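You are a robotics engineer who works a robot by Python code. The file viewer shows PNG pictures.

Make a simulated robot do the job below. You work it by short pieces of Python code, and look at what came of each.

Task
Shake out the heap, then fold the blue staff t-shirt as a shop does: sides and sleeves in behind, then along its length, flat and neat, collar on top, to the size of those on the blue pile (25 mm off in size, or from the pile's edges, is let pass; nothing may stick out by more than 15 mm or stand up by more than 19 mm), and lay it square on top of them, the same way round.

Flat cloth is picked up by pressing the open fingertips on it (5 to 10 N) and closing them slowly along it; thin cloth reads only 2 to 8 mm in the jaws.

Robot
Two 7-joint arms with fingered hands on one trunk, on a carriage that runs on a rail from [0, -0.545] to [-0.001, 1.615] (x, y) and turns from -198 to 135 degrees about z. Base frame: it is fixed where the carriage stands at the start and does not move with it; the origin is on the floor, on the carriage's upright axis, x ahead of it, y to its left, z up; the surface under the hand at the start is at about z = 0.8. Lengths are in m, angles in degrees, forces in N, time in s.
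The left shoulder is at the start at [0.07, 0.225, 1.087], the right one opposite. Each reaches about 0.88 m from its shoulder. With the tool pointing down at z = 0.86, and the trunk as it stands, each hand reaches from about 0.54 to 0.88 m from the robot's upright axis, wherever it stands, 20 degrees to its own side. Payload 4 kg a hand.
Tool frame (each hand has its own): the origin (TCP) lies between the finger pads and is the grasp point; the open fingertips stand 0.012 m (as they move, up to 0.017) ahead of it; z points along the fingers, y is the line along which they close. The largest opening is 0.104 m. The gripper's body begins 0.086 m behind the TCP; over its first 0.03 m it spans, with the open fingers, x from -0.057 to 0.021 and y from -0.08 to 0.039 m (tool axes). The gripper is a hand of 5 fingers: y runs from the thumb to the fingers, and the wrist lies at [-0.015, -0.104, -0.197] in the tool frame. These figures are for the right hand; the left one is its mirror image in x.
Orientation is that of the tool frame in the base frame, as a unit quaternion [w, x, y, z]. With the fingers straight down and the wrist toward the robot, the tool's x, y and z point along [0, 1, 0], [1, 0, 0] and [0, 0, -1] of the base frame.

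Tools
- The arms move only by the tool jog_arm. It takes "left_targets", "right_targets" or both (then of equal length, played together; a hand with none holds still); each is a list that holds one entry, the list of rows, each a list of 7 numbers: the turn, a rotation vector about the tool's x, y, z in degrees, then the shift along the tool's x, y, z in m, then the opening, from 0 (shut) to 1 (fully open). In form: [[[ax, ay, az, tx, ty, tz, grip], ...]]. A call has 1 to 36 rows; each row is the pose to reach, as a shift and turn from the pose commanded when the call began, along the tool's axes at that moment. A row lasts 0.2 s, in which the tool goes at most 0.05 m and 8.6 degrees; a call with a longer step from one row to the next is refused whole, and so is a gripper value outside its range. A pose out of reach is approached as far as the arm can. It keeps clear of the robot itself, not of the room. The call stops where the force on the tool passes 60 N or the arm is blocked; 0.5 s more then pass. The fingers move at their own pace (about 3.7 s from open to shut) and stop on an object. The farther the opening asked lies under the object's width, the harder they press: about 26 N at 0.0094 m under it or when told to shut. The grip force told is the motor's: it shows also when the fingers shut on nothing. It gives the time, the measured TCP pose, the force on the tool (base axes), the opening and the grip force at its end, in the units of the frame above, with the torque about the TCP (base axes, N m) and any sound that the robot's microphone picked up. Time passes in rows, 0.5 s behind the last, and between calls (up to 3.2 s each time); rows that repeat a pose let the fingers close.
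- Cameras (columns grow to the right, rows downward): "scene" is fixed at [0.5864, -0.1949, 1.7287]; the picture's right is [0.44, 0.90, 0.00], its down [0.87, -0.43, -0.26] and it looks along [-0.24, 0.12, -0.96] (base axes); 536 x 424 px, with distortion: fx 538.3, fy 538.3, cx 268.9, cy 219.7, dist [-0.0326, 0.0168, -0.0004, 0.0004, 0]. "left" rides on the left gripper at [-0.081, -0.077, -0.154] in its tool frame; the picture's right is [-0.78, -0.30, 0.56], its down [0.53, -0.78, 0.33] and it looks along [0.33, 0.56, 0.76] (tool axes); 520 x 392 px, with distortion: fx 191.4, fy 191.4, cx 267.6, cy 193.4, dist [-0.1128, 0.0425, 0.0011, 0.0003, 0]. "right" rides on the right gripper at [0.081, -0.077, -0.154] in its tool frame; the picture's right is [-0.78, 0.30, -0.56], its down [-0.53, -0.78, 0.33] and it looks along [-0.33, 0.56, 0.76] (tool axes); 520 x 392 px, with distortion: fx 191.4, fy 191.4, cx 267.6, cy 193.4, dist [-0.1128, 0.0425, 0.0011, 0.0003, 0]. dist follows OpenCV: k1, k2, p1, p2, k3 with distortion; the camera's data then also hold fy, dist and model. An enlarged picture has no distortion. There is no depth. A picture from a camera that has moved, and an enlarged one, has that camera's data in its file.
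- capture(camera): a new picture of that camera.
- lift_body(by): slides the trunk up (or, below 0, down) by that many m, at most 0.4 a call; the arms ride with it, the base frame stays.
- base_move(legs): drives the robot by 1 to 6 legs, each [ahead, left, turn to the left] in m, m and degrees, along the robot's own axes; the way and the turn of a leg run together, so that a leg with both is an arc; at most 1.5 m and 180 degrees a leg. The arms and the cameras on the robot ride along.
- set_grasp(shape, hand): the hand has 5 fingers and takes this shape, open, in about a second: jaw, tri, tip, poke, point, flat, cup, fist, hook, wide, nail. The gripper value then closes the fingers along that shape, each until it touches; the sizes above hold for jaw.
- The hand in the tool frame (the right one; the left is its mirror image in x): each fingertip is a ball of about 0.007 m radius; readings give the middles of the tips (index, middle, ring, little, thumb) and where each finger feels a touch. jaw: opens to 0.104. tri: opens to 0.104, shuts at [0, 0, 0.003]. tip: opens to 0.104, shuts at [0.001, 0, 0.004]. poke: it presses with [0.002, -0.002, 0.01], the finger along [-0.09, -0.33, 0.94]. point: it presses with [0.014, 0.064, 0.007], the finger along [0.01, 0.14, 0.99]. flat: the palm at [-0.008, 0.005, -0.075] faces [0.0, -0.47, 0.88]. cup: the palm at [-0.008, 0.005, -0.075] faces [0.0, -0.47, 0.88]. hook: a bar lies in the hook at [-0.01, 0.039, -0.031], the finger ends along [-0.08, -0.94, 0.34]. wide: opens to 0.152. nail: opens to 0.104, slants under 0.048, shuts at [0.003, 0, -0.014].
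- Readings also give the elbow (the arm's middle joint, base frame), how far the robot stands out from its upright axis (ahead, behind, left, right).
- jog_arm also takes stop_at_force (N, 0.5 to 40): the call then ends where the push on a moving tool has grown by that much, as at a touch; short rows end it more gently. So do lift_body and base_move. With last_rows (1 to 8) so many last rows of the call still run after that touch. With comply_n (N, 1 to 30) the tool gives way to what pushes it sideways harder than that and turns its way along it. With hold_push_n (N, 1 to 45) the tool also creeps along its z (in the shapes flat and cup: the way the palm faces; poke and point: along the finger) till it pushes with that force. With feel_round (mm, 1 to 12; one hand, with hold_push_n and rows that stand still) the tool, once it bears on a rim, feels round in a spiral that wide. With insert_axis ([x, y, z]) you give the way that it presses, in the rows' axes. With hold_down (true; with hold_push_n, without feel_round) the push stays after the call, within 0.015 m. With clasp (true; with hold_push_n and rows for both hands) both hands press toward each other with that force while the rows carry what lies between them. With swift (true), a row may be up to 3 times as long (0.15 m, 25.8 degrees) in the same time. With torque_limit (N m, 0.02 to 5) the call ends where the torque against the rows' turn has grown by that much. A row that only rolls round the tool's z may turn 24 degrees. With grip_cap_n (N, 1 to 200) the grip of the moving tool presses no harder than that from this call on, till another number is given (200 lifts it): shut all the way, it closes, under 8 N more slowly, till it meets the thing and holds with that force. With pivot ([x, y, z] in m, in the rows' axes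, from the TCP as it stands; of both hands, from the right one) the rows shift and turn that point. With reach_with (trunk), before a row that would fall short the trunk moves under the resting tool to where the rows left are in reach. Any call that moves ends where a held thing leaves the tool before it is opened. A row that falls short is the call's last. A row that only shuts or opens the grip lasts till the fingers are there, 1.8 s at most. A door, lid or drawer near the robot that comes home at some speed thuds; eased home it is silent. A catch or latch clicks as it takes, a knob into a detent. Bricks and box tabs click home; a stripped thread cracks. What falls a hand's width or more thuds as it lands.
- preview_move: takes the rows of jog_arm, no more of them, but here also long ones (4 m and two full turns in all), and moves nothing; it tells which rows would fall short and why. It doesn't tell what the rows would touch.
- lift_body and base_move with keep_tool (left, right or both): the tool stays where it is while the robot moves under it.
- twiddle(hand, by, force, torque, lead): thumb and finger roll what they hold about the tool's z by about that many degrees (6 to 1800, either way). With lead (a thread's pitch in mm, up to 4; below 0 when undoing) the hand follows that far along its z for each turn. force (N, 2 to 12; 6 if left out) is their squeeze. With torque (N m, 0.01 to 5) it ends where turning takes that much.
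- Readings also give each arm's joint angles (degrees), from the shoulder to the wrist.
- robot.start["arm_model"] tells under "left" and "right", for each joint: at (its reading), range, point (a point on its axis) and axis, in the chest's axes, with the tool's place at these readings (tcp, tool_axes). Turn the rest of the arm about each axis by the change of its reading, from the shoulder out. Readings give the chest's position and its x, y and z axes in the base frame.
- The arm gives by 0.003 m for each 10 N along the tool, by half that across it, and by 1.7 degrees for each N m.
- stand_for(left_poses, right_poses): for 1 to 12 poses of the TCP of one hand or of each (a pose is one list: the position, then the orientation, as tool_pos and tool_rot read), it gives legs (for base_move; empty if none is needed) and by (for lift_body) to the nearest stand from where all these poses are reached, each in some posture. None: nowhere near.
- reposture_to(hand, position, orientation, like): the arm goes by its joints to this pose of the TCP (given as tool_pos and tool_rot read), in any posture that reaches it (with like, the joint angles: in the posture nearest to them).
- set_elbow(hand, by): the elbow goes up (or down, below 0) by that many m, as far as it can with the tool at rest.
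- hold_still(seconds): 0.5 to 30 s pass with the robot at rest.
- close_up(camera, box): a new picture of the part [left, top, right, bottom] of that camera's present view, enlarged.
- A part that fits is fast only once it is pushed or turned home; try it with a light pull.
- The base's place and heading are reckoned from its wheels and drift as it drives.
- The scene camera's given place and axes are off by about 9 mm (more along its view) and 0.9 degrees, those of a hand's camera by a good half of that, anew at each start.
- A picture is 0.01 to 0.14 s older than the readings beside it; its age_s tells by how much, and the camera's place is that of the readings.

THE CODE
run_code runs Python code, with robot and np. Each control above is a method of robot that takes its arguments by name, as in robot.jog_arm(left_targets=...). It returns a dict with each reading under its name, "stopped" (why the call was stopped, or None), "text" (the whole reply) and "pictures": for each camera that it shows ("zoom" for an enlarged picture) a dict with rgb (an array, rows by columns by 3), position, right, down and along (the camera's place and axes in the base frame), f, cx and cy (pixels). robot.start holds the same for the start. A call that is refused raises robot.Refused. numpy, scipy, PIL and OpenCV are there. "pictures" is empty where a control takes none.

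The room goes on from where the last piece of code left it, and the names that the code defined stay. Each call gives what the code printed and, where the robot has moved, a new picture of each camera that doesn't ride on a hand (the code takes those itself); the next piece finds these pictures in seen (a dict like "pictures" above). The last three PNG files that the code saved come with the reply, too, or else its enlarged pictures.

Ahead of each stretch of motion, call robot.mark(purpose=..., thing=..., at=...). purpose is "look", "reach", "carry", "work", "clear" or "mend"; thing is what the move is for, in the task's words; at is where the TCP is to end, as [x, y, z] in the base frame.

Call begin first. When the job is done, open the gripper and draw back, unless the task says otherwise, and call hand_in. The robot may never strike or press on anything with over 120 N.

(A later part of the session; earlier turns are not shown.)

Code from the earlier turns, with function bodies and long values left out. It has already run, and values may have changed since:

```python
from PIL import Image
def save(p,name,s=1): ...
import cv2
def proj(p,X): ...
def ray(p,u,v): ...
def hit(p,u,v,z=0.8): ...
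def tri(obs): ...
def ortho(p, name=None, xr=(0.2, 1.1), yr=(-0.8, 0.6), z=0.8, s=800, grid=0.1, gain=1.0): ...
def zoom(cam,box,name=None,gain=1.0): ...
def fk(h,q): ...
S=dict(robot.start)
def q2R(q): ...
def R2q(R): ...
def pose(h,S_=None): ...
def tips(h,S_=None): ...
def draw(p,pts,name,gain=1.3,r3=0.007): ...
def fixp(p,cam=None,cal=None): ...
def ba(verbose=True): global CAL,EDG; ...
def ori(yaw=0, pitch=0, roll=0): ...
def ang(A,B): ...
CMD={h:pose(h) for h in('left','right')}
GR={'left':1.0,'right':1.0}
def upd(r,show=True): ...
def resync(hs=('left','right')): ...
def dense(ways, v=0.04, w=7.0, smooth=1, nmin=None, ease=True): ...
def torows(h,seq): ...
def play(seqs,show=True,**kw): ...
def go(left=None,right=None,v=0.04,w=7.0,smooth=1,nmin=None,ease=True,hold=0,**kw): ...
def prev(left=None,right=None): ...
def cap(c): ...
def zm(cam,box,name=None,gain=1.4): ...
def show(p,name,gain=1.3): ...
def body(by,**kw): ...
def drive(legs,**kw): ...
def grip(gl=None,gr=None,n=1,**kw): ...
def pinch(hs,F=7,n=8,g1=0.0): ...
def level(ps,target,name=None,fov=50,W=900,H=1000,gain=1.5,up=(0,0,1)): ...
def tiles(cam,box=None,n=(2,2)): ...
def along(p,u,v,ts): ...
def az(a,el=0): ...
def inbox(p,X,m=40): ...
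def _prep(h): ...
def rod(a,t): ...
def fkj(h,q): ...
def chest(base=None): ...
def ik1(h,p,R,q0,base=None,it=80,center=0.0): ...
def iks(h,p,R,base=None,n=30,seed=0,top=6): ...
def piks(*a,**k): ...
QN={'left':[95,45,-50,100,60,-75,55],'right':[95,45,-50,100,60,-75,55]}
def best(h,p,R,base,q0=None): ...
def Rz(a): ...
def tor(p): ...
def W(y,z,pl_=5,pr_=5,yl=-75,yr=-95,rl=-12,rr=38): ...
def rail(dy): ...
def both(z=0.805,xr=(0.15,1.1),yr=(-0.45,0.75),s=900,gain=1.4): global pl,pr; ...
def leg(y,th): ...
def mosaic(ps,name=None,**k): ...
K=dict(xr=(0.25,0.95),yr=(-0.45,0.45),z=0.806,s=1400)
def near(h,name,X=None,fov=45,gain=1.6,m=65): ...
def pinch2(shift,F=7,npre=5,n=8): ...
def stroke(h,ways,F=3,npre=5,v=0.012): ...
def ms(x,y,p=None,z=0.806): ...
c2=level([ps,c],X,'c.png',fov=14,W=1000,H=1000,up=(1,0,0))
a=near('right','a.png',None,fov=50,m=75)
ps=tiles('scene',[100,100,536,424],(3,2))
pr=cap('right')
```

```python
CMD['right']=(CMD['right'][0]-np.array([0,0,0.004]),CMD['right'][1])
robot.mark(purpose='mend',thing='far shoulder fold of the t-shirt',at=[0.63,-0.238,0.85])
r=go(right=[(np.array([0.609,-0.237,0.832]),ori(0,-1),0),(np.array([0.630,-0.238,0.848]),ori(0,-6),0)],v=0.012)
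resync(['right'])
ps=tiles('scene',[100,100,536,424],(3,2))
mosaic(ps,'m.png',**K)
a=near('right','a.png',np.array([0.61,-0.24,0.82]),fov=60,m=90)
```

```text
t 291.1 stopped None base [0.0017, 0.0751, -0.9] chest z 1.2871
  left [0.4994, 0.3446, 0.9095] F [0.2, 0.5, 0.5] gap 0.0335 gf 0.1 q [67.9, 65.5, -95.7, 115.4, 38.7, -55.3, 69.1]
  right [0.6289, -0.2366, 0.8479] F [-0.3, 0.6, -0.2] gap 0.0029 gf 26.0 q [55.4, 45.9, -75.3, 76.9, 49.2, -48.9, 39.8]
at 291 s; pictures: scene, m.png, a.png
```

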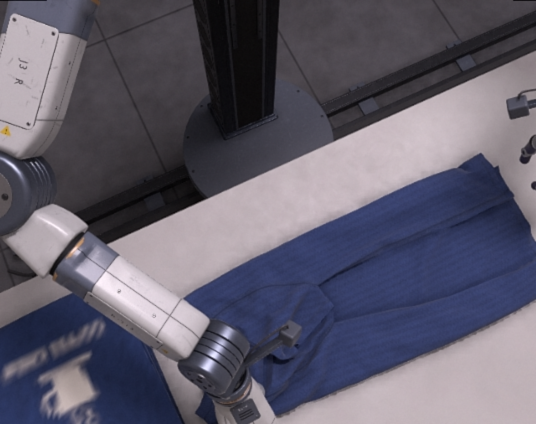

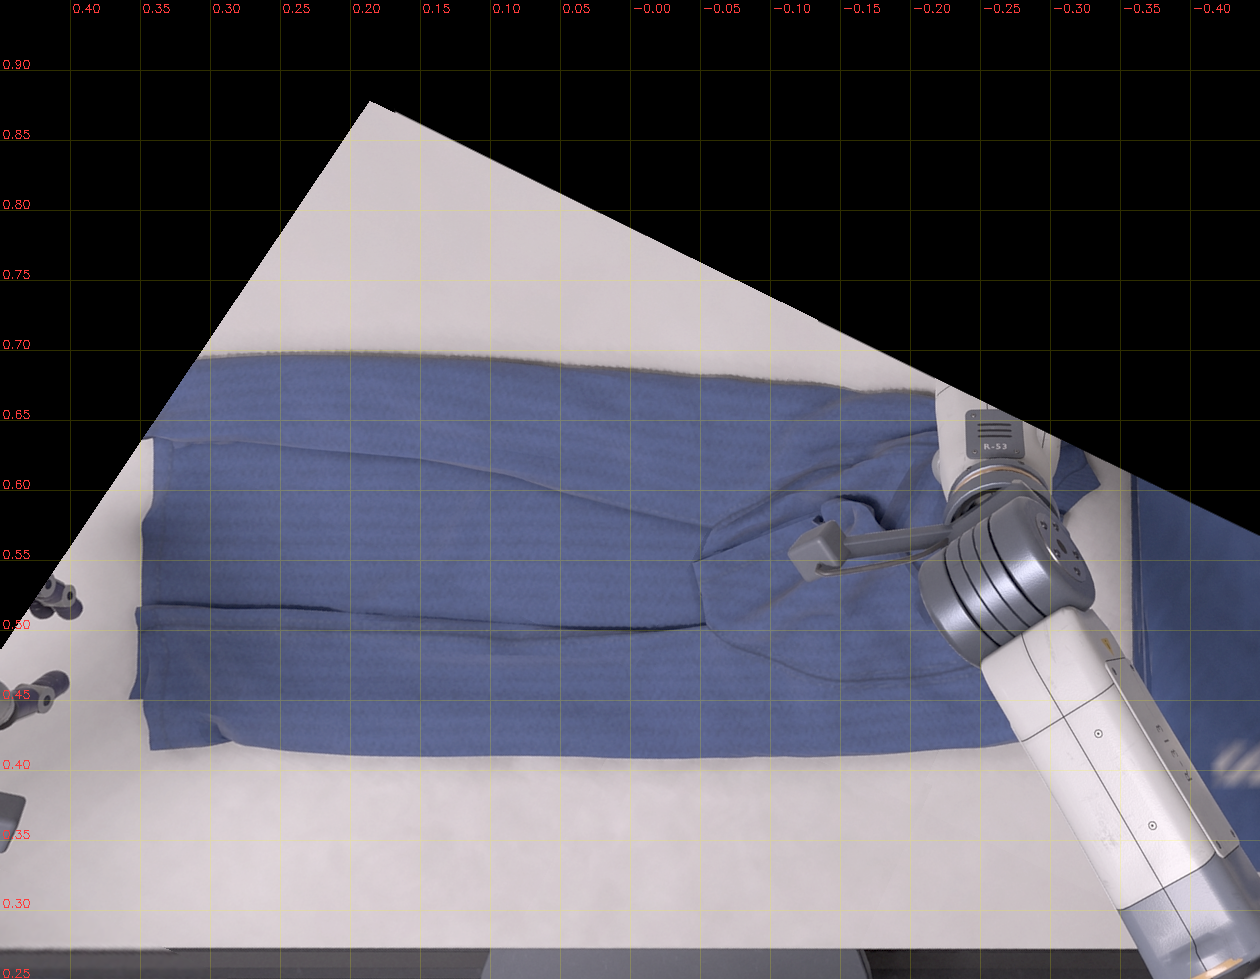

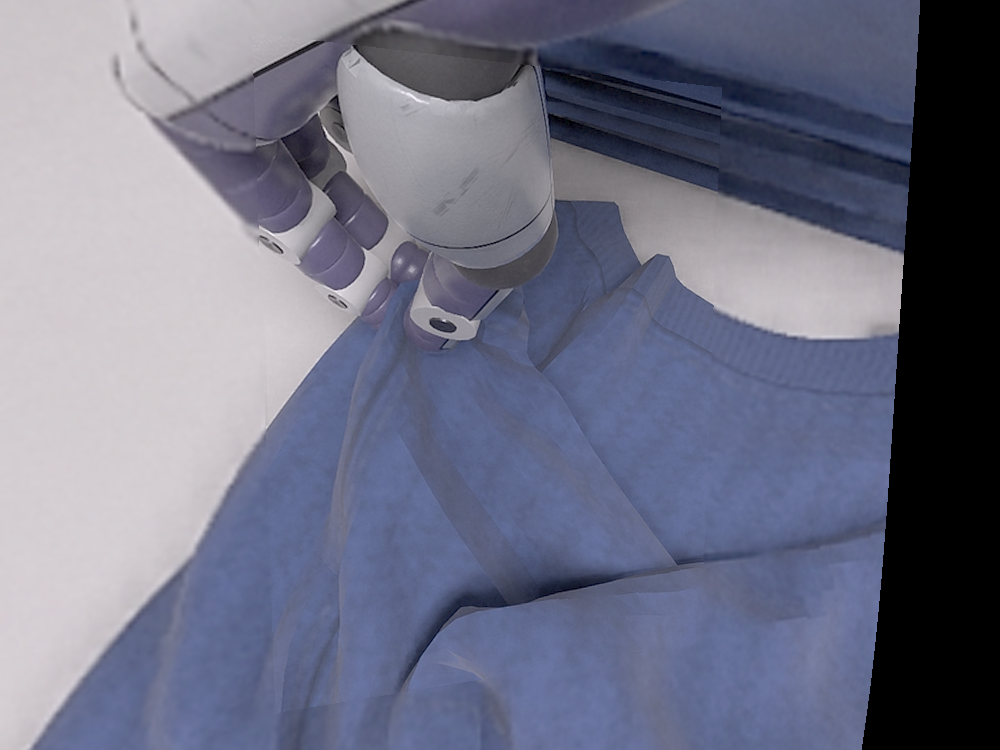

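```python
robot.mark(purpose='mend',thing='far shoulder fold of the t-shirt',at=[0.672,-0.238,0.85])
r=go(right=[(np.array([0.652,-0.238,0.856]),ori(0,-6),0),(np.array([0.674,-0.238,0.850]),ori(0,-3),0)],v=0.012)
ps=tiles('scene',[100,100,536,424],(3,2))
mosaic(ps,'m.png',**K)
a=near('right','a.png',np.array([0.63,-0.22,0.82]),fov=70,m=105)
```

```text
t 292.9 stopped None base [0.0017, 0.075, -0.9] chest z 1.2871
  left [0.4995, 0.3446, 0.9094] F [0.2, 0.5, 0.3] gap 0.0335 gf 0.1 q [67.9, 65.5, -95.7, 115.4, 38.6, -55.3, 69.1]
  right [0.6744, -0.2373, 0.8494] F [-0.2, 0.3, 0.0] gap 0.0029 gf 25.9 q [57.0, 40.4, -74.1, 66.7, 50.0, -44.9, 34.9]
at 293 s; pictures: scene, m.png, a.png
```

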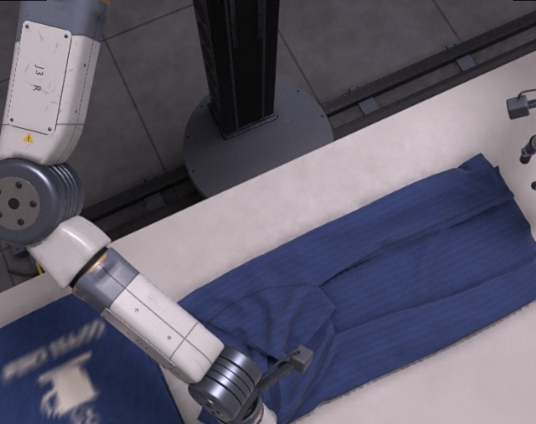

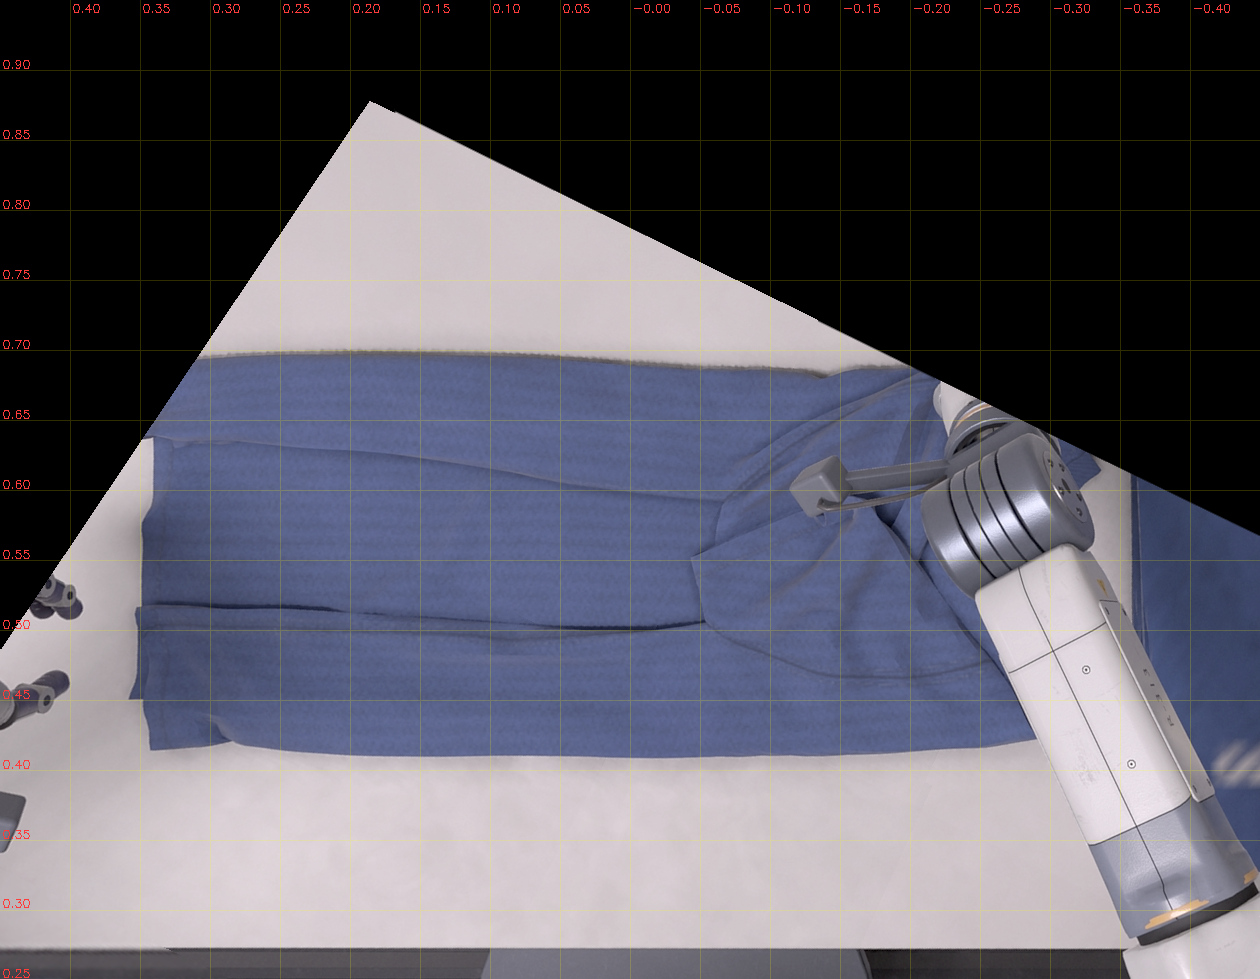

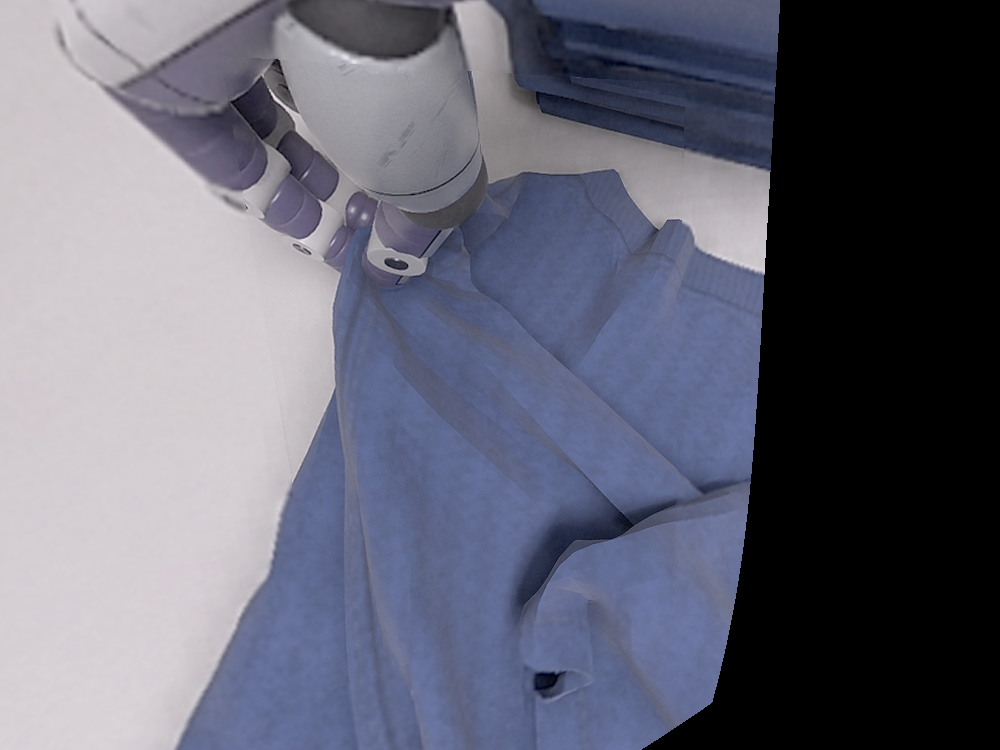

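```python
robot.mark(purpose='mend',thing='far shoulder fold of the t-shirt',at=[0.662,-0.238,0.826])
r=go(right=[(np.array([0.672,-0.238,0.838]),ori(0,0),0),(np.array([0.664,-0.238,0.826]),ori(0,3),0)],v=0.01)
a=near('right','a.png',np.array([0.65,-0.24,0.82]),fov=60,m=90)
ps=tiles('right',[130,40,400,392],(2,2))
mosaic(ps,'m.png',xr=(0.4,0.8),yr=(-0.45,0.15),z=0.812,s=1800)
```

```text
t 294.0 stopped None base [0.0017, 0.075, -0.9] chest z 1.2878
  left [0.4993, 0.3447, 0.9094] F [0.4, 0.6, 0.3] gap 0.0335 gf 0.1 q [67.8, 65.5, -95.7, 115.3, 38.5, -55.2, 69.2]
  right [0.6644, -0.2384, 0.8252] F [0.2, 0.4, 0.2] gap 0.0029 gf 26.3 q [52.3, 42.5, -74.9, 70.3, 38.4, -37.6, 45.2]
at 294 s; pictures: scene, a.png, m.png
```

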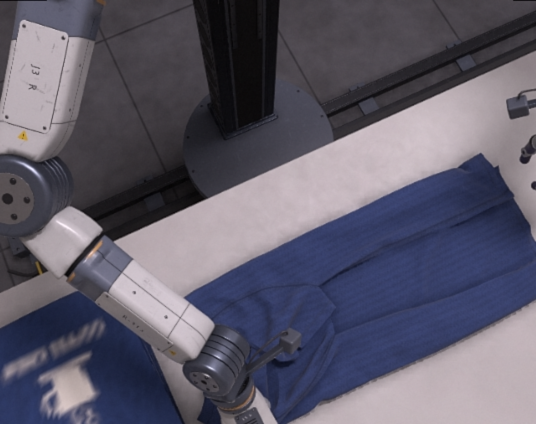

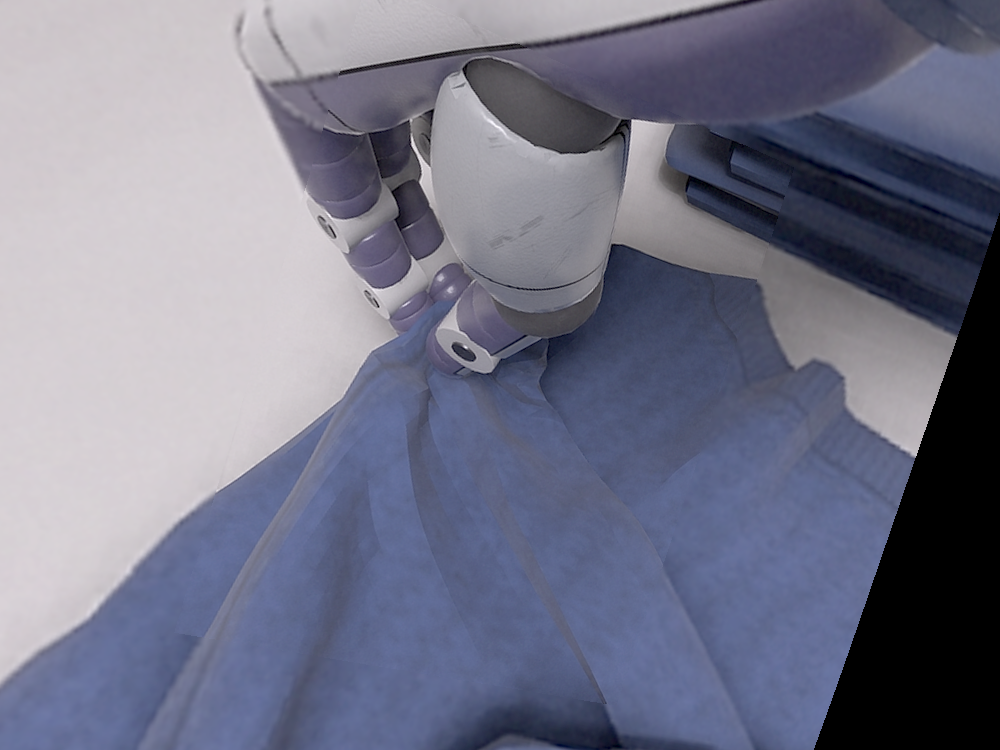

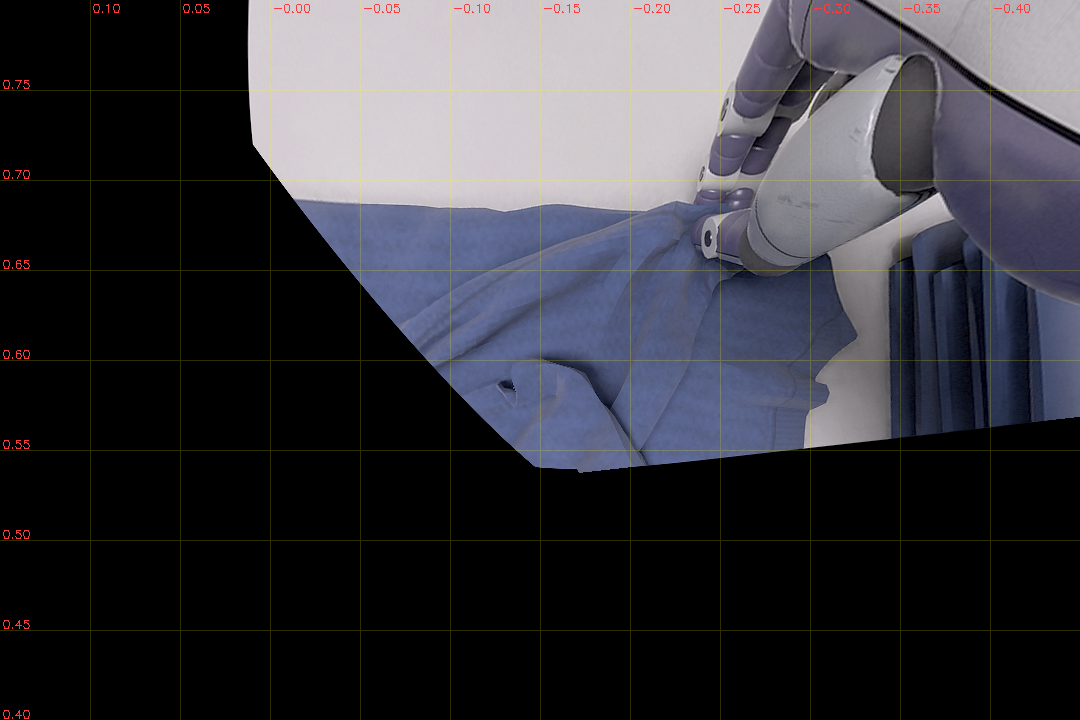

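```python
robot.mark(purpose='clear',thing='far shoulder fold of the t-shirt',at=[0.66,-0.20,0.93])
r=grip(gr=.25,n=3)
r=go(right=[(np.array([0.664,-0.238,0.855]),ori(0,3),.3),(np.array([0.66,-0.20,0.93]),ori(10,3),.32)],v=0.025)
ps=tiles('right',[100,40,400,392],(2,2))
mosaic(ps,'r.png',xr=(0.35,0.8),yr=(-0.45,0.15),z=0.812,s=1800)
a=near('right','a.png',np.array([0.60,-0.20,0.82]),fov=70,m=105)
```

```text
t 295.4 stopped None base [0.0017, 0.075, -0.9] chest z 1.2878
  left [0.4994, 0.3446, 0.9094] F [0.3, 0.5, 0.4] gap 0.0335 gf 0.0 q [67.8, 65.5, -95.7, 115.3, 38.6, -55.2, 69.2]
  right [0.6644, -0.2383, 0.825] F [0.2, 0.3, -0.1] gap 0.0265 gf 0.1 q [52.3, 42.5, -74.9, 70.3, 38.5, -37.6, 45.2]
t 297.2 stopped None base [0.0017, 0.0751, -0.9] chest z 1.2878
  left [0.4993, 0.3447, 0.9094] F [0.4, 0.6, 0.4] gap 0.0335 gf 0.1 q [67.8, 65.5, -95.7, 115.3, 38.6, -55.2, 69.2]
  right [0.6596, -0.1999, 0.93] F [0.0, 0.2, -0.3] gap 0.0322 gf 0.1 q [60.0, 47.6, -73.2, 84.3, 49.2, -47.1, 34.1]
at 297 s; pictures: scene, r.png, a.png
```

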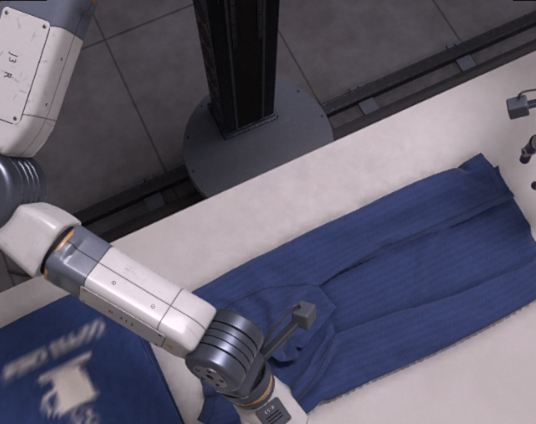

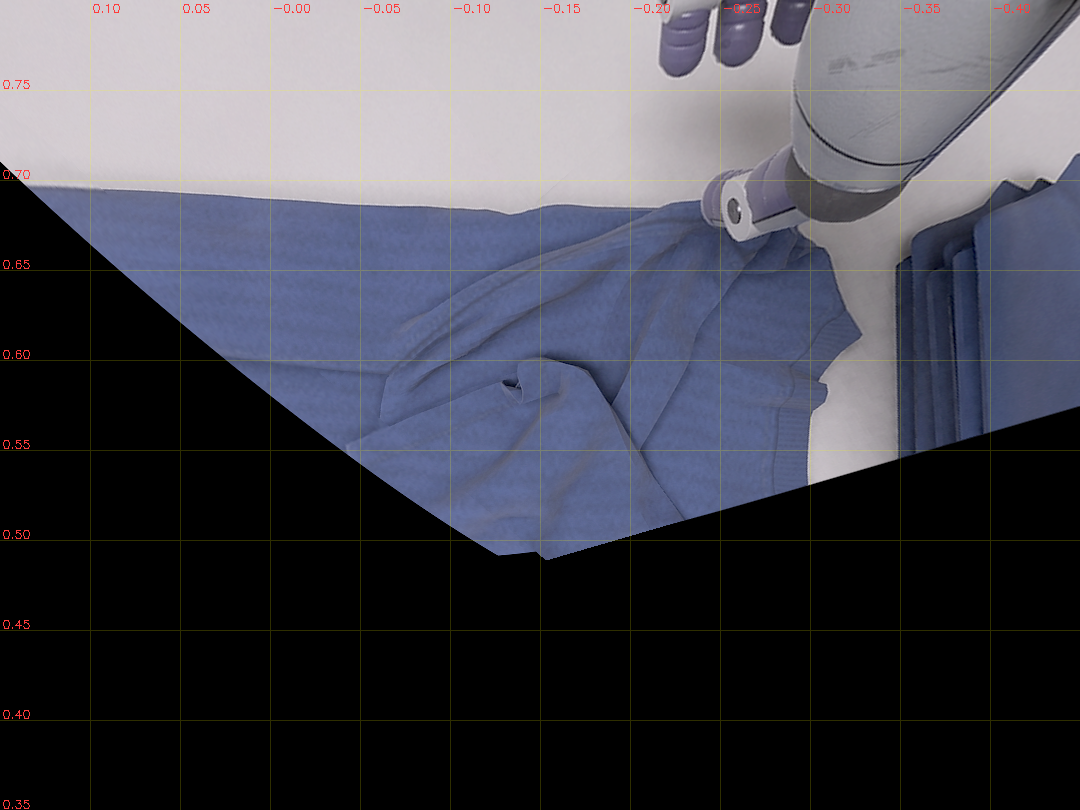

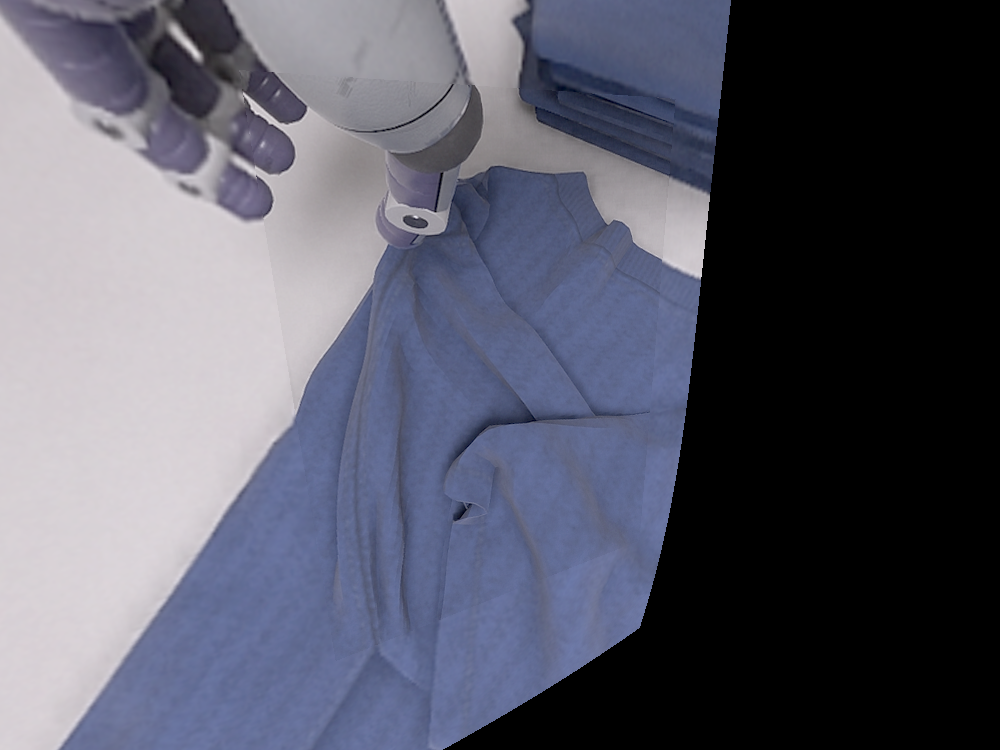

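```python
def gview(ps,X):
    out=np.full(X.shape[:2],np.nan,np.float32)
    for p in ps:
        uv=np.nan_to_num(proj(p,X),nan=-10).astype(np.float32)
        if 'g' not in p:
            g=np.log(p['rgb'].astype(np.float32).mean(2)+3); p['g']=g
        im=cv2.remap(p['g'],uv[...,0],uv[...,1],cv2.INTER_LINEAR,borderMode=cv2.BORDER_REPLICATE)
        h,w=p['g'].shape; m=(uv[...,0]>=2)&(uv[...,0]<=w-3)&(uv[...,1]>=2)&(uv[...,1]<=h-3)
        ok=m&~np.isnan(out)
        if ok.sum()>100: im=im+np.median(out[ok]-im[ok])
        out[m]=im[m]
    return out
def sweep(A,B,xr,yr,zs,s=1000,win=7,hp=4):
    xs=np.arange(xr[1],xr[0],-1/s); ys=np.arange(yr[1],yr[0],-1/s); Y,Xx=np.meshgrid(ys,xs); vol=[]
    G=lambda a,k:cv2.GaussianBlur(a,(0,0),k)
    for z in zs:
        X=np.stack([Xx,Y,np.full_like(Y,z)],-1); f=[]; ok=np.ones(Y.shape,bool)
        for V in (A,B):
            g=gview(V,X); m=~np.isnan(g); ok&=m; g=np.where(m,g,np.nanmean(g)).astype(np.float32)
            d=G(g,0.8)-G(g,hp); d=d/np.sqrt(G(d*d,4)+1e-5); f.append(d)
        c=G(f[0]*f[1],win)/np.sqrt(G(f[0]**2,win)*G(f[1]**2,win)+1e-9); c[~ok]=-1; vol.append(c)
    vol=np.array(vol); k=vol.argmax(0); return np.array(zs)[k],vol.max(0),xs,ys
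def hshow(Z,C,xs,ys,name,z0,z1,th=0.3,sc=2):
    im=cv2.applyColorMap(np.clip((Z-z0)/(z1-z0)*255,0,255).astype(np.uint8),cv2.COLORMAP_TURBO)[...,::-1].copy(); im[C<th]=60
    im=cv2.resize(im,None,fx=sc,fy=sc,interpolation=cv2.INTER_NEAREST)
    for i in range(12,len(xs),25):
        for j in range(12,len(ys),25):
            if C[i,j]>th: cv2.putText(im,'%d'%round((Z[i,j]-0.801)*1000),(j*sc-8,i*sc+4),0,0.4,(0,0,0),1)
    for i in range(0,len(xs),50): cv2.putText(im,'%.2f'%xs[i],(0,i*sc+10),0,0.4,(255,255,255),1)
    for j in range(0,len(ys),50): cv2.putText(im,'%.2f'%ys[j],(j*sc,im.shape[0]-4),0,0.4,(255,255,255),1)
    Image.fromarray(im).save(name)
A=tiles('scene',[150,230,400,424],(3,2)); B=tiles('right',[200,170,400,392],(3,3))
Z,C,xs,ys=sweep(A,B,(0.45,0.72),(-0.35,0.05),np.arange(0.80,0.87,0.002))
hshow(Z,C,xs,ys,'h.png',0.80,0.86,sc=3)
```

```text
at 297 s; pictures: h.png
```

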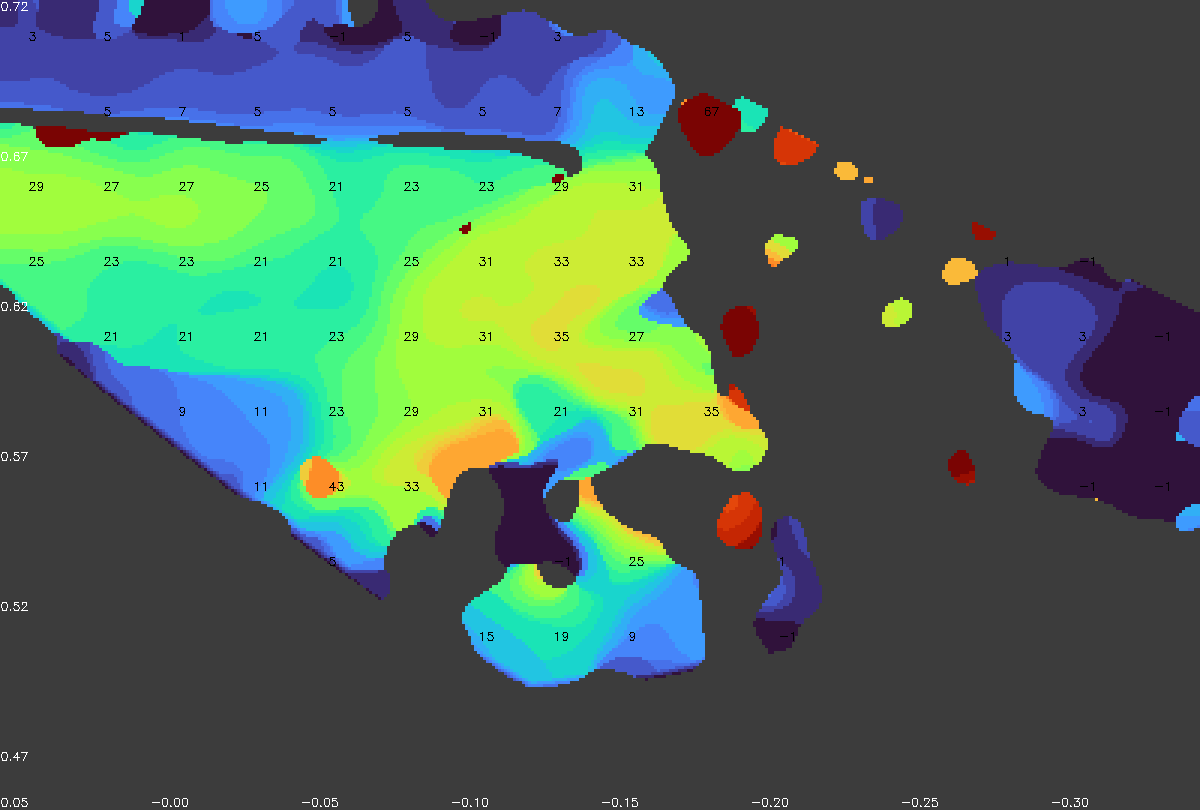

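```python
import time
def rng(h,x,z,Rs,th,cz,ds=np.arange(0.05,0.66,0.04),mmin=6):
    out=''
    for d in ds:
        ok=False
        for R in Rs:
            m,q,el=best(h,np.array([x,d,z]),R,(0,th,cz),QN[h])
            if m>=mmin and q[0]>0 and q[1]<120: ok=True;break
        out+='#' if ok else '.'
    return out
t=time.time()
print(''.join(str(int(d*10)) for d in np.arange(0.05,0.66,0.04)))
for th in (35,50,65):
  for cz in (1.1,1.25):
    for z in (0.815,1.12):
        print(th,cz,z,'L90',rng('left',0.445,z,[ori(90,0,0)],th,cz),'L90r',rng('left',0.445,z,[ori(90,0,-20)],th,cz),'L65',rng('left',0.445,z,[ori(65,0,0)],th,cz),'R90',rng('right',0.665,z,[ori(90,0,0)],th,cz),'R75',rng('right',0.665,z,[ori(75,0,0)],th,cz))
print(time.time()-t)
print(ori(90,0,-20)[:,2])
```

```text
0011222334445566
35 1.1 0.815 L90 ...############# L90r ........######## L65 ..############## R90 #########....... R75 ##########......
35 1.1 1.12 L90 ...############# L90r ..############## L65 ..############## R90 ########........ R75 #########.......
35 1.25 0.815 L90 .....########### L90r ..############## L65 ..############## R90 ########........ R75 ########........
35 1.25 1.12 L90 ...############# L90r ...############# L65 ..############## R90 #########....... R75 ##########......
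50 1.1 0.815 L90 .......########. L90r ......########## L65 .....########### R90 ###########..... R75 ############....
50 1.1 1.12 L90 .......#######.. L90r ....############ L65 .....##########. R90 ##########...... R75 ###########.....
50 1.25 0.815 L90 .......######... L90r .....########### L65 .....##########. R90 ##########...... R75 ###########.....
50 1.25 1.12 L90 .......######### L90r .....########### L65 .....########### R90 ###########..... R75 ############....
65 1.1 0.815 L90 ................ L90r .........#####.. L65 ................ R90 #############... R75 ##############..
65 1.1 1.12 L90 ................ L90r ..........###... L65 ................ R90 ############.... R75 #############...
65 1.25 0.815 L90 ................ L90r ................ L65 ................ R90 ############.... R75 ############....
65 1.25 1.12 L90 ................ L90r .........######. L65 ................ R90 #############... R75 ##############..
7.782206773757935
[ 3.42020143e-01 -7.59437276e-17 -9.39692621e-01]
at 297 s; pictures: none, as the robot has not moved
```

```python
robot.mark(purpose='mend',thing='ridge at the collar of the t-shirt',at=[0.655,-0.287,0.815])
R=ori(35,0)
P=np.array([0.634,-0.287,0.822])
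r=go(right=[(P+[0.005,0.015,0.045],R,0.04),(P,R,0.04)],v=0.03)
r=stroke('right',[(P+[0.02,0,0],R,0.04)],F=4,npre=4,v=0.006)
a=near('right','a.png',np.array([0.61,-0.28,0.82]),fov=70,m=105)
```

```text
t 299.3 stopped None base [0.0017, 0.075, -0.9] chest z 1.2871
  left [0.4993, 0.3446, 0.9094] F [0.3, 0.6, 0.2] gap 0.0335 gf 0.1 q [67.9, 65.5, -95.7, 115.3, 38.6, -55.3, 69.1]
  right [0.6336, -0.2866, 0.8212] F [0.1, 0.2, 0.2] gap 0.0047 gf 0.0 q [51.7, 46.7, -70.6, 58.9, 97.2, -37.0, -40.4]
t 301.5 stopped None base [0.0017, 0.0751, -0.9] chest z 1.2872
  left [0.4987, 0.3448, 0.9097] F [0.2, 0.6, 0.1] gap 0.0335 gf 0.1 q [67.9, 65.5, -95.7, 115.3, 38.6, -55.3, 69.1]
  right [0.6546, -0.2867, 0.8138] F [-1.5, 0.4, 4.9] gap 0.0003 gf 0.0 q [52.5, 41.4, -68.4, 49.7, 99.4, -39.0, -46.6]
at 302 s; pictures: scene, a.png
```

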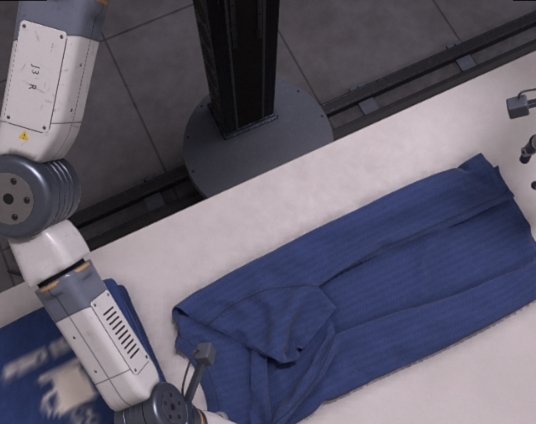

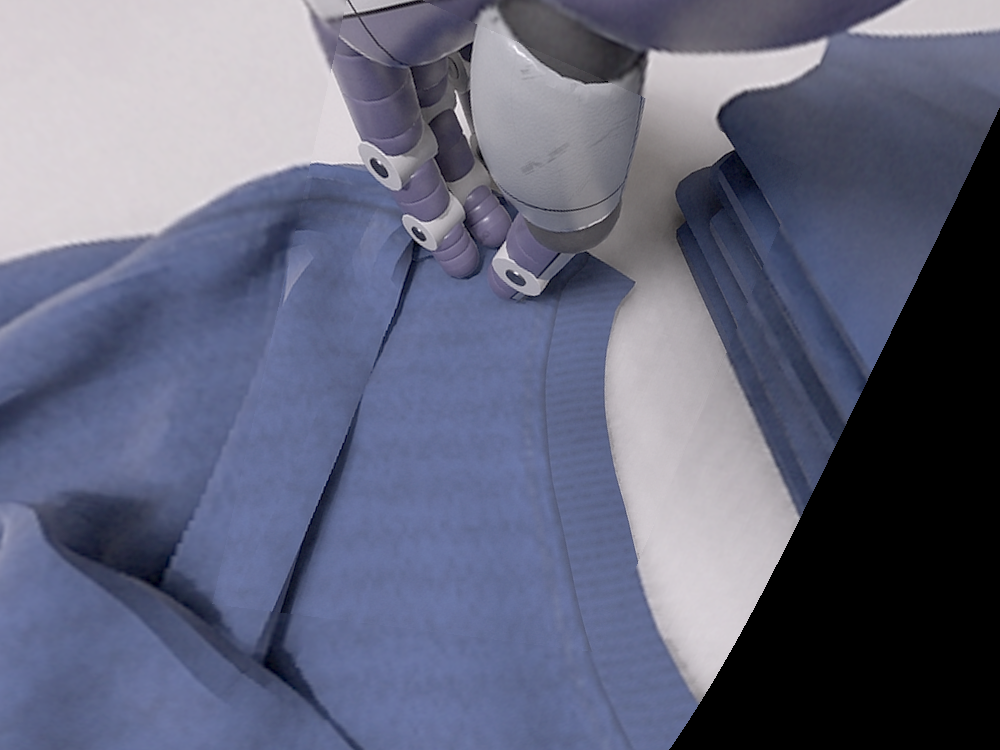

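```python
CMD['right']=(CMD['right'][0]-np.array([0,0,0.003]),CMD['right'][1])
robot.mark(purpose='clear',thing='far shoulder of the t-shirt',at=[0.66,-0.26,0.94])
r=go(right=[(np.array([0.655,-0.287,0.85]),ori(35,0),.1),(np.array([0.66,-0.26,0.94]),ori(38,0),.3)],v=0.035)
resync(['right'])
A=tiles('scene',[150,180,536,424],(4,3)); B=tiles('right',[130,100,430,392],(3,3))
mosaic(A,'m.png',**K)
Z,C,xs,ys=sweep(A,B,(0.38,0.72),(-0.35,0.05),np.arange(0.80,0.87,0.002))
hshow(Z,C,xs,ys,'h.png',0.80,0.86,sc=3)
a=near('right','a.png',np.array([0.60,-0.19,0.82]),fov=75,m=110)
```

```text
t 303.6 stopped None base [0.0017, 0.0751, -0.9] chest z 1.2872
  left [0.4994, 0.3447, 0.9094] F [0.3, 0.5, 0.3] gap 0.0335 gf 0.0 q [67.9, 65.5, -95.7, 115.3, 38.6, -55.3, 69.1]
  right [0.6597, -0.2604, 0.94] F [-0.2, 0.1, -0.2] gap 0.0309 gf 0.0 q [63.6, 49.2, -71.2, 67.2, 92.8, -48.9, -30.1]
at 304 s; pictures: scene, m.png, h.png, a.png
```

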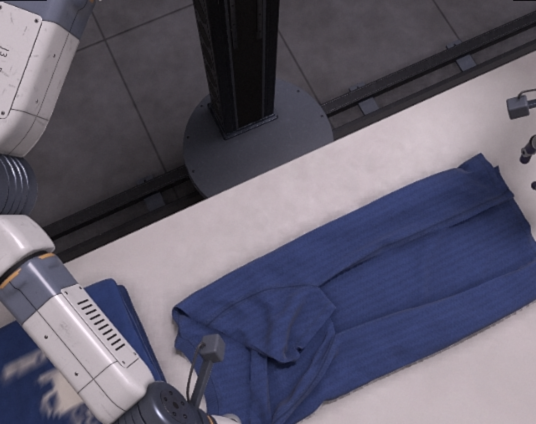

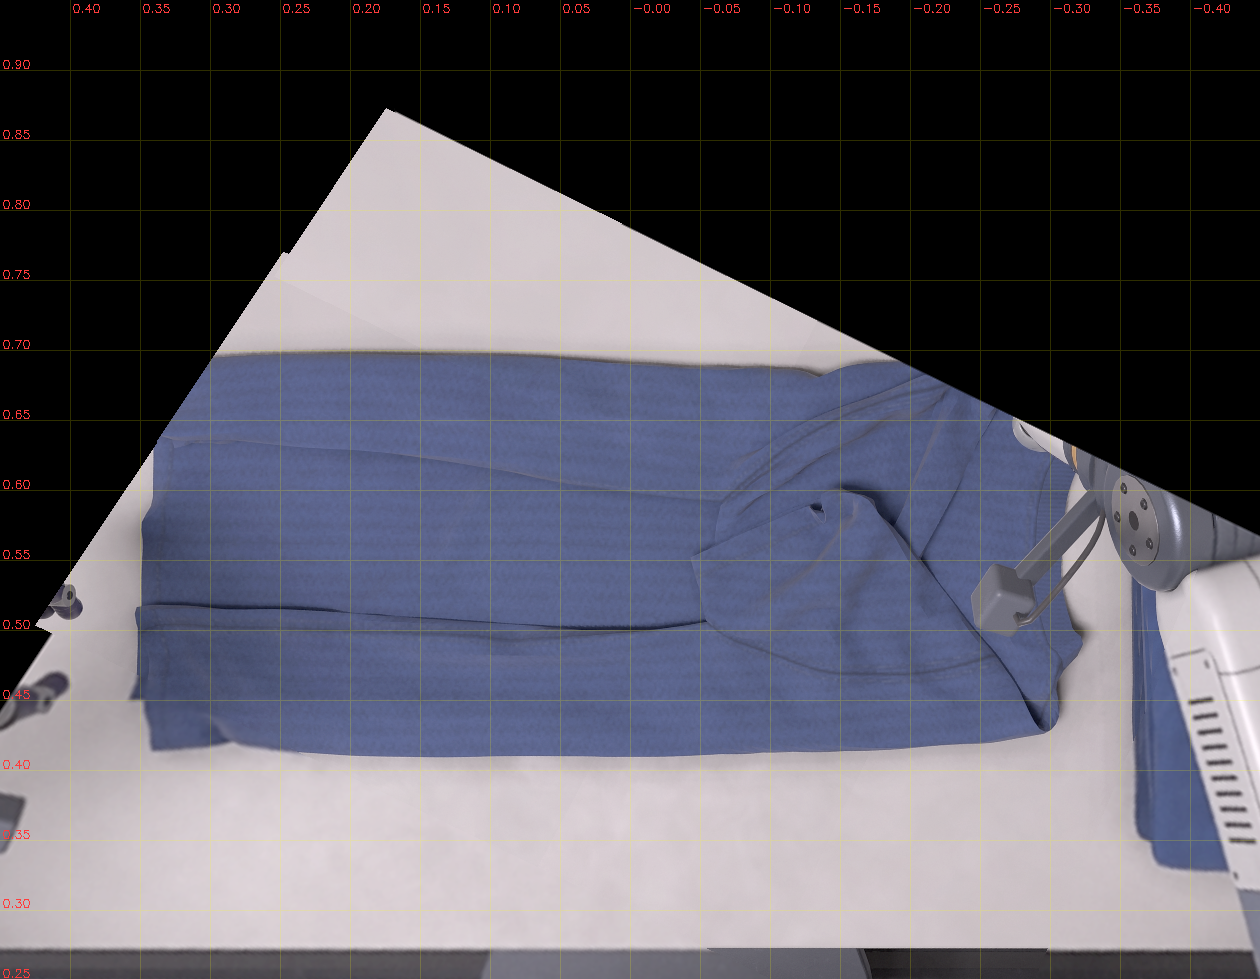

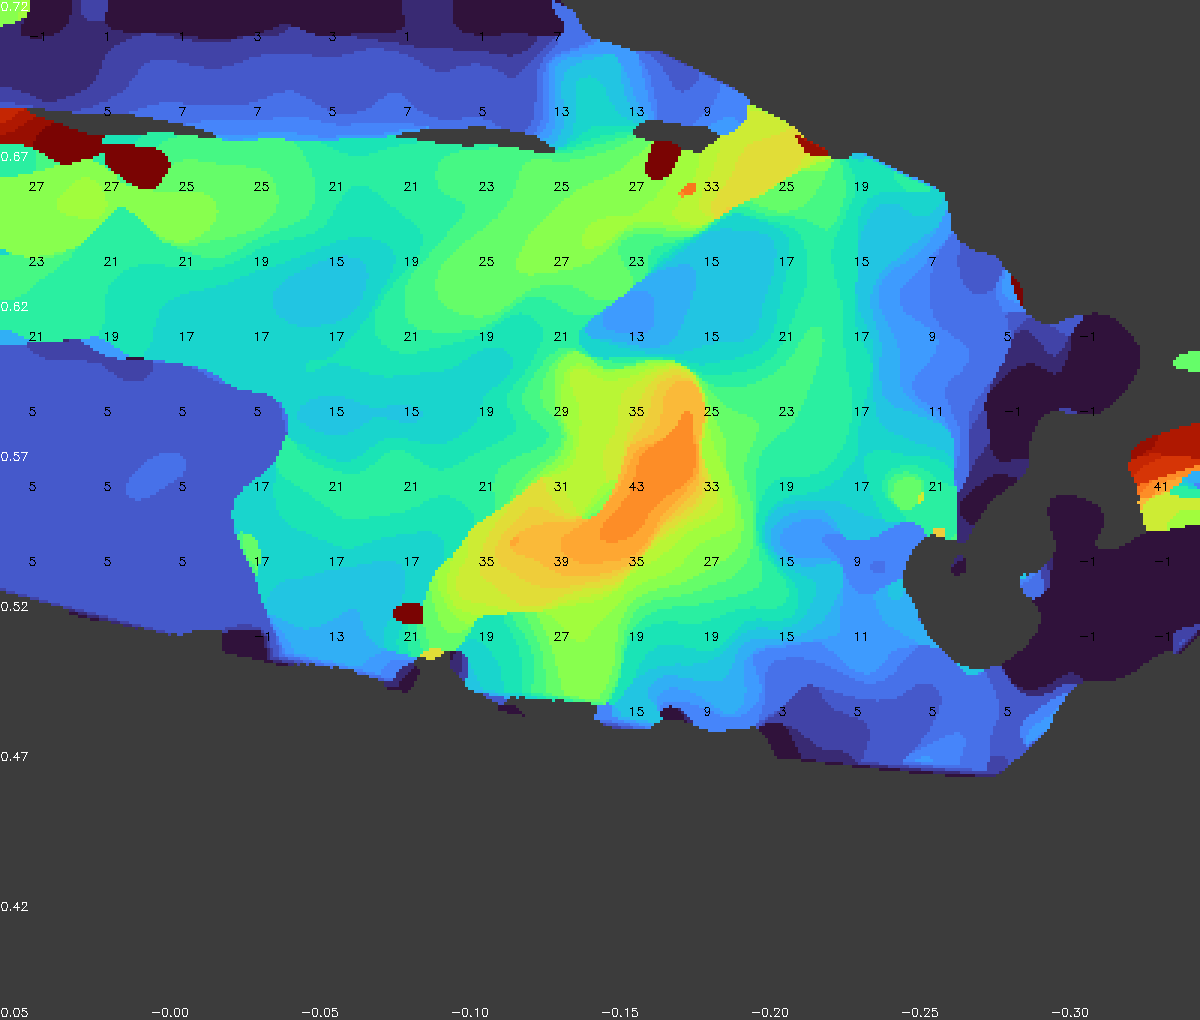

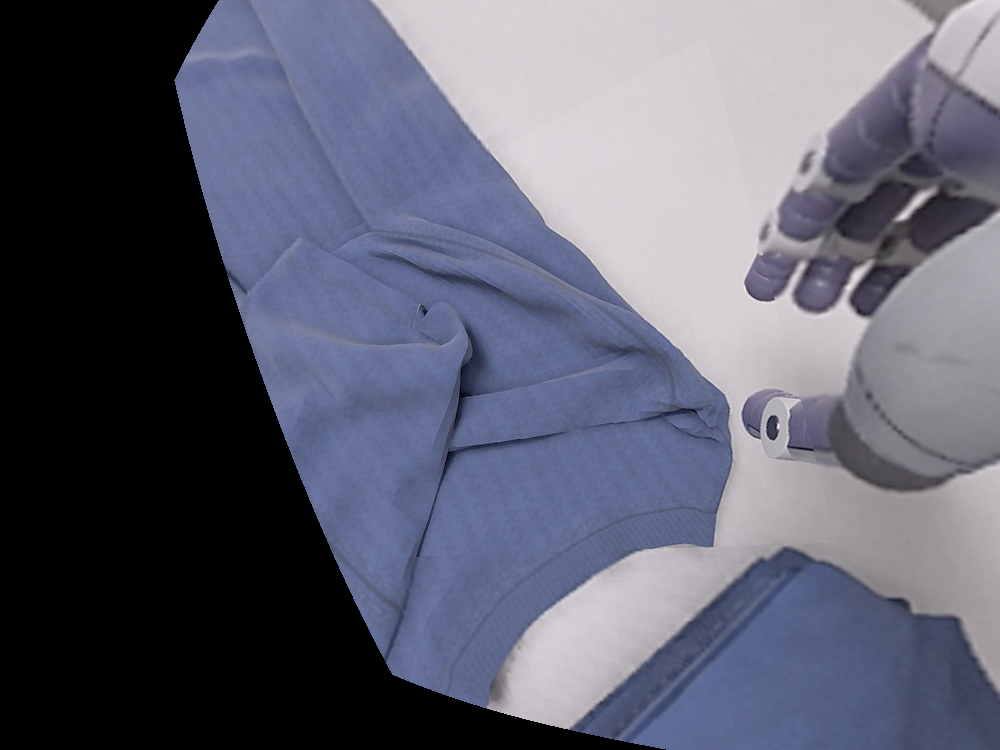

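```python
def flatpose(h,c,yaw):
    R=ori(yaw,28.1); sx=-1 if h=='right' else 1
    off=np.array([0.006*sx,0.05,-0.051])
    return np.array(c)-R@off,R
p,R=flatpose('right',(0.56,-0.145,0.83),25)
print(p,R@np.array([0,-0.47,0.88]))
base=(0.075,-0.9,1.287)
for yaw in (0,15,30,45):
    p,R=flatpose('right',(0.56,-0.145,0.825),yaw); print(yaw,p,best('right',p,R,base,S['right_joint angles']))
p,R=flatpose('right',(0.56,-0.145,0.825),25)
prev(right=[(p+[0,0,0.09],R,1),(p,R,1)])
```

```text
[ 0.53926134 -0.14805033  0.76146094] [-9.89430306e-05 -4.61378929e-05 -9.97647226e-01]
0 [ 0.53991526 -0.139       0.75646094] (np.float64(44.97834340087854), array([ -2.44852894,  21.9783434 , -25.91174805,  89.30466311,
       -37.93643892, -25.3721794 ,  64.47641165]), array([ 0.06890702, -0.27029774,  0.96793272]))
15 [ 0.53904672 -0.14440276  0.75646094] (np.float64(51.56914953293719), array([ -0.90500594,  28.56914953, -25.70106863,  87.03047889,
        -2.76248638, -10.86514219,  30.84840598]), array([ 0.07721786, -0.30627051,  0.98397802]))
30 [ 0.53960611 -0.14984622  0.75646094] (np.float64(62.832759372934134), array([ 17.31063833,  45.61916619, -55.88815226,  81.16724063,
        60.03605804,   4.95385015, -13.04217315]), array([ 0.14778726, -0.38382444,  1.05197434]))
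45 [ 0.54155531 -0.15495941  0.75646094] (np.float64(51.411977360312385), array([  7.03591123,  28.41197736, -16.34644049,  71.76081905,
       101.45925408, -38.79419741, -85.92753772]), array([ 0.11994902, -0.30879142,  0.98986744]))
every row is in reach
right fingertips at the last pose, as now bent (base frame): [[0.557, -0.134, 0.763], [0.564, -0.149, 0.763], [0.57, -0.165, 0.766], [0.572, -0.18, 0.779], [0.523, -0.157, 0.743]]
at 304 s; pictures: scene
```

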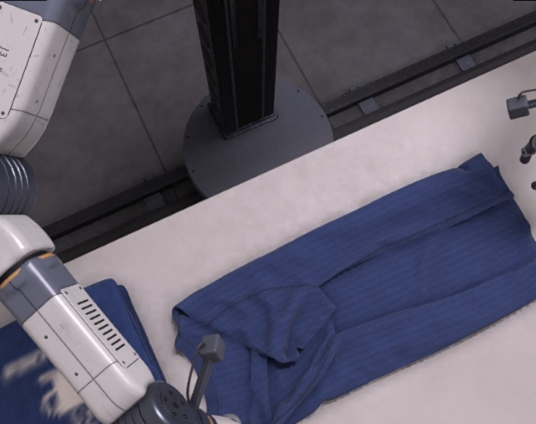

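```python
p,R=flatpose('right',(0.555,-0.145,0.82),15)
robot.mark(purpose='work',thing='folded sleeves of the t-shirt (press flat)',at=list(p))
r=robot.set_grasp(shape='flat',hand='right'); upd(r); GR['right']=1; resync(['right'])
r=go(right=[(p+[0.02,-0.02,0.10],R,1),(p+[0,0,0.04],R,1)],v=0.04)
print(tips('right'))
pr=cap('right'); show(pr,'r.png',1.5)
```

```text
t 304.5 stopped None base [0.0017, 0.0751, -0.9] chest z 1.2872
  left [0.4994, 0.3446, 0.9094] F [0.3, 0.6, 0.4] gap 0.0335 gf 0.1 q [67.9, 65.5, -95.7, 115.3, 38.6, -55.3, 69.1]
  right [0.6598, -0.2602, 0.9399] F [0.0, 0.1, -0.1] gap 0.0959 gf 0.0 q [63.6, 49.2, -71.2, 67.2, 92.8, -48.8, -30.1]
t 306.8 stopped None base [0.0017, 0.075, -0.9] chest z 1.2866
  left [0.4993, 0.3447, 0.9094] F [-0.1, 0.4, 0.4] gap 0.0335 gf 0.1 q [68.0, 65.6, -95.7, 115.4, 38.7, -55.4, 69.1]
  right [0.5337, -0.1448, 0.7907] F [-0.2, 0.3, 0.0] gap 0.0959 gf 0.1 q [-0.5, 34.4, -29.6, 95.0, -10.6, -16.7, 44.2]
[[ 0.60159846 -0.11541444  0.85775638]
 [ 0.61841525 -0.1333078   0.85796415]
 [ 0.61490332 -0.15676801  0.85828755]
 [ 0.59527775 -0.18495386  0.857516  ]
 [ 0.54961332 -0.09875042  0.8595301 ]]
at 307 s; pictures: scene, r.png
```

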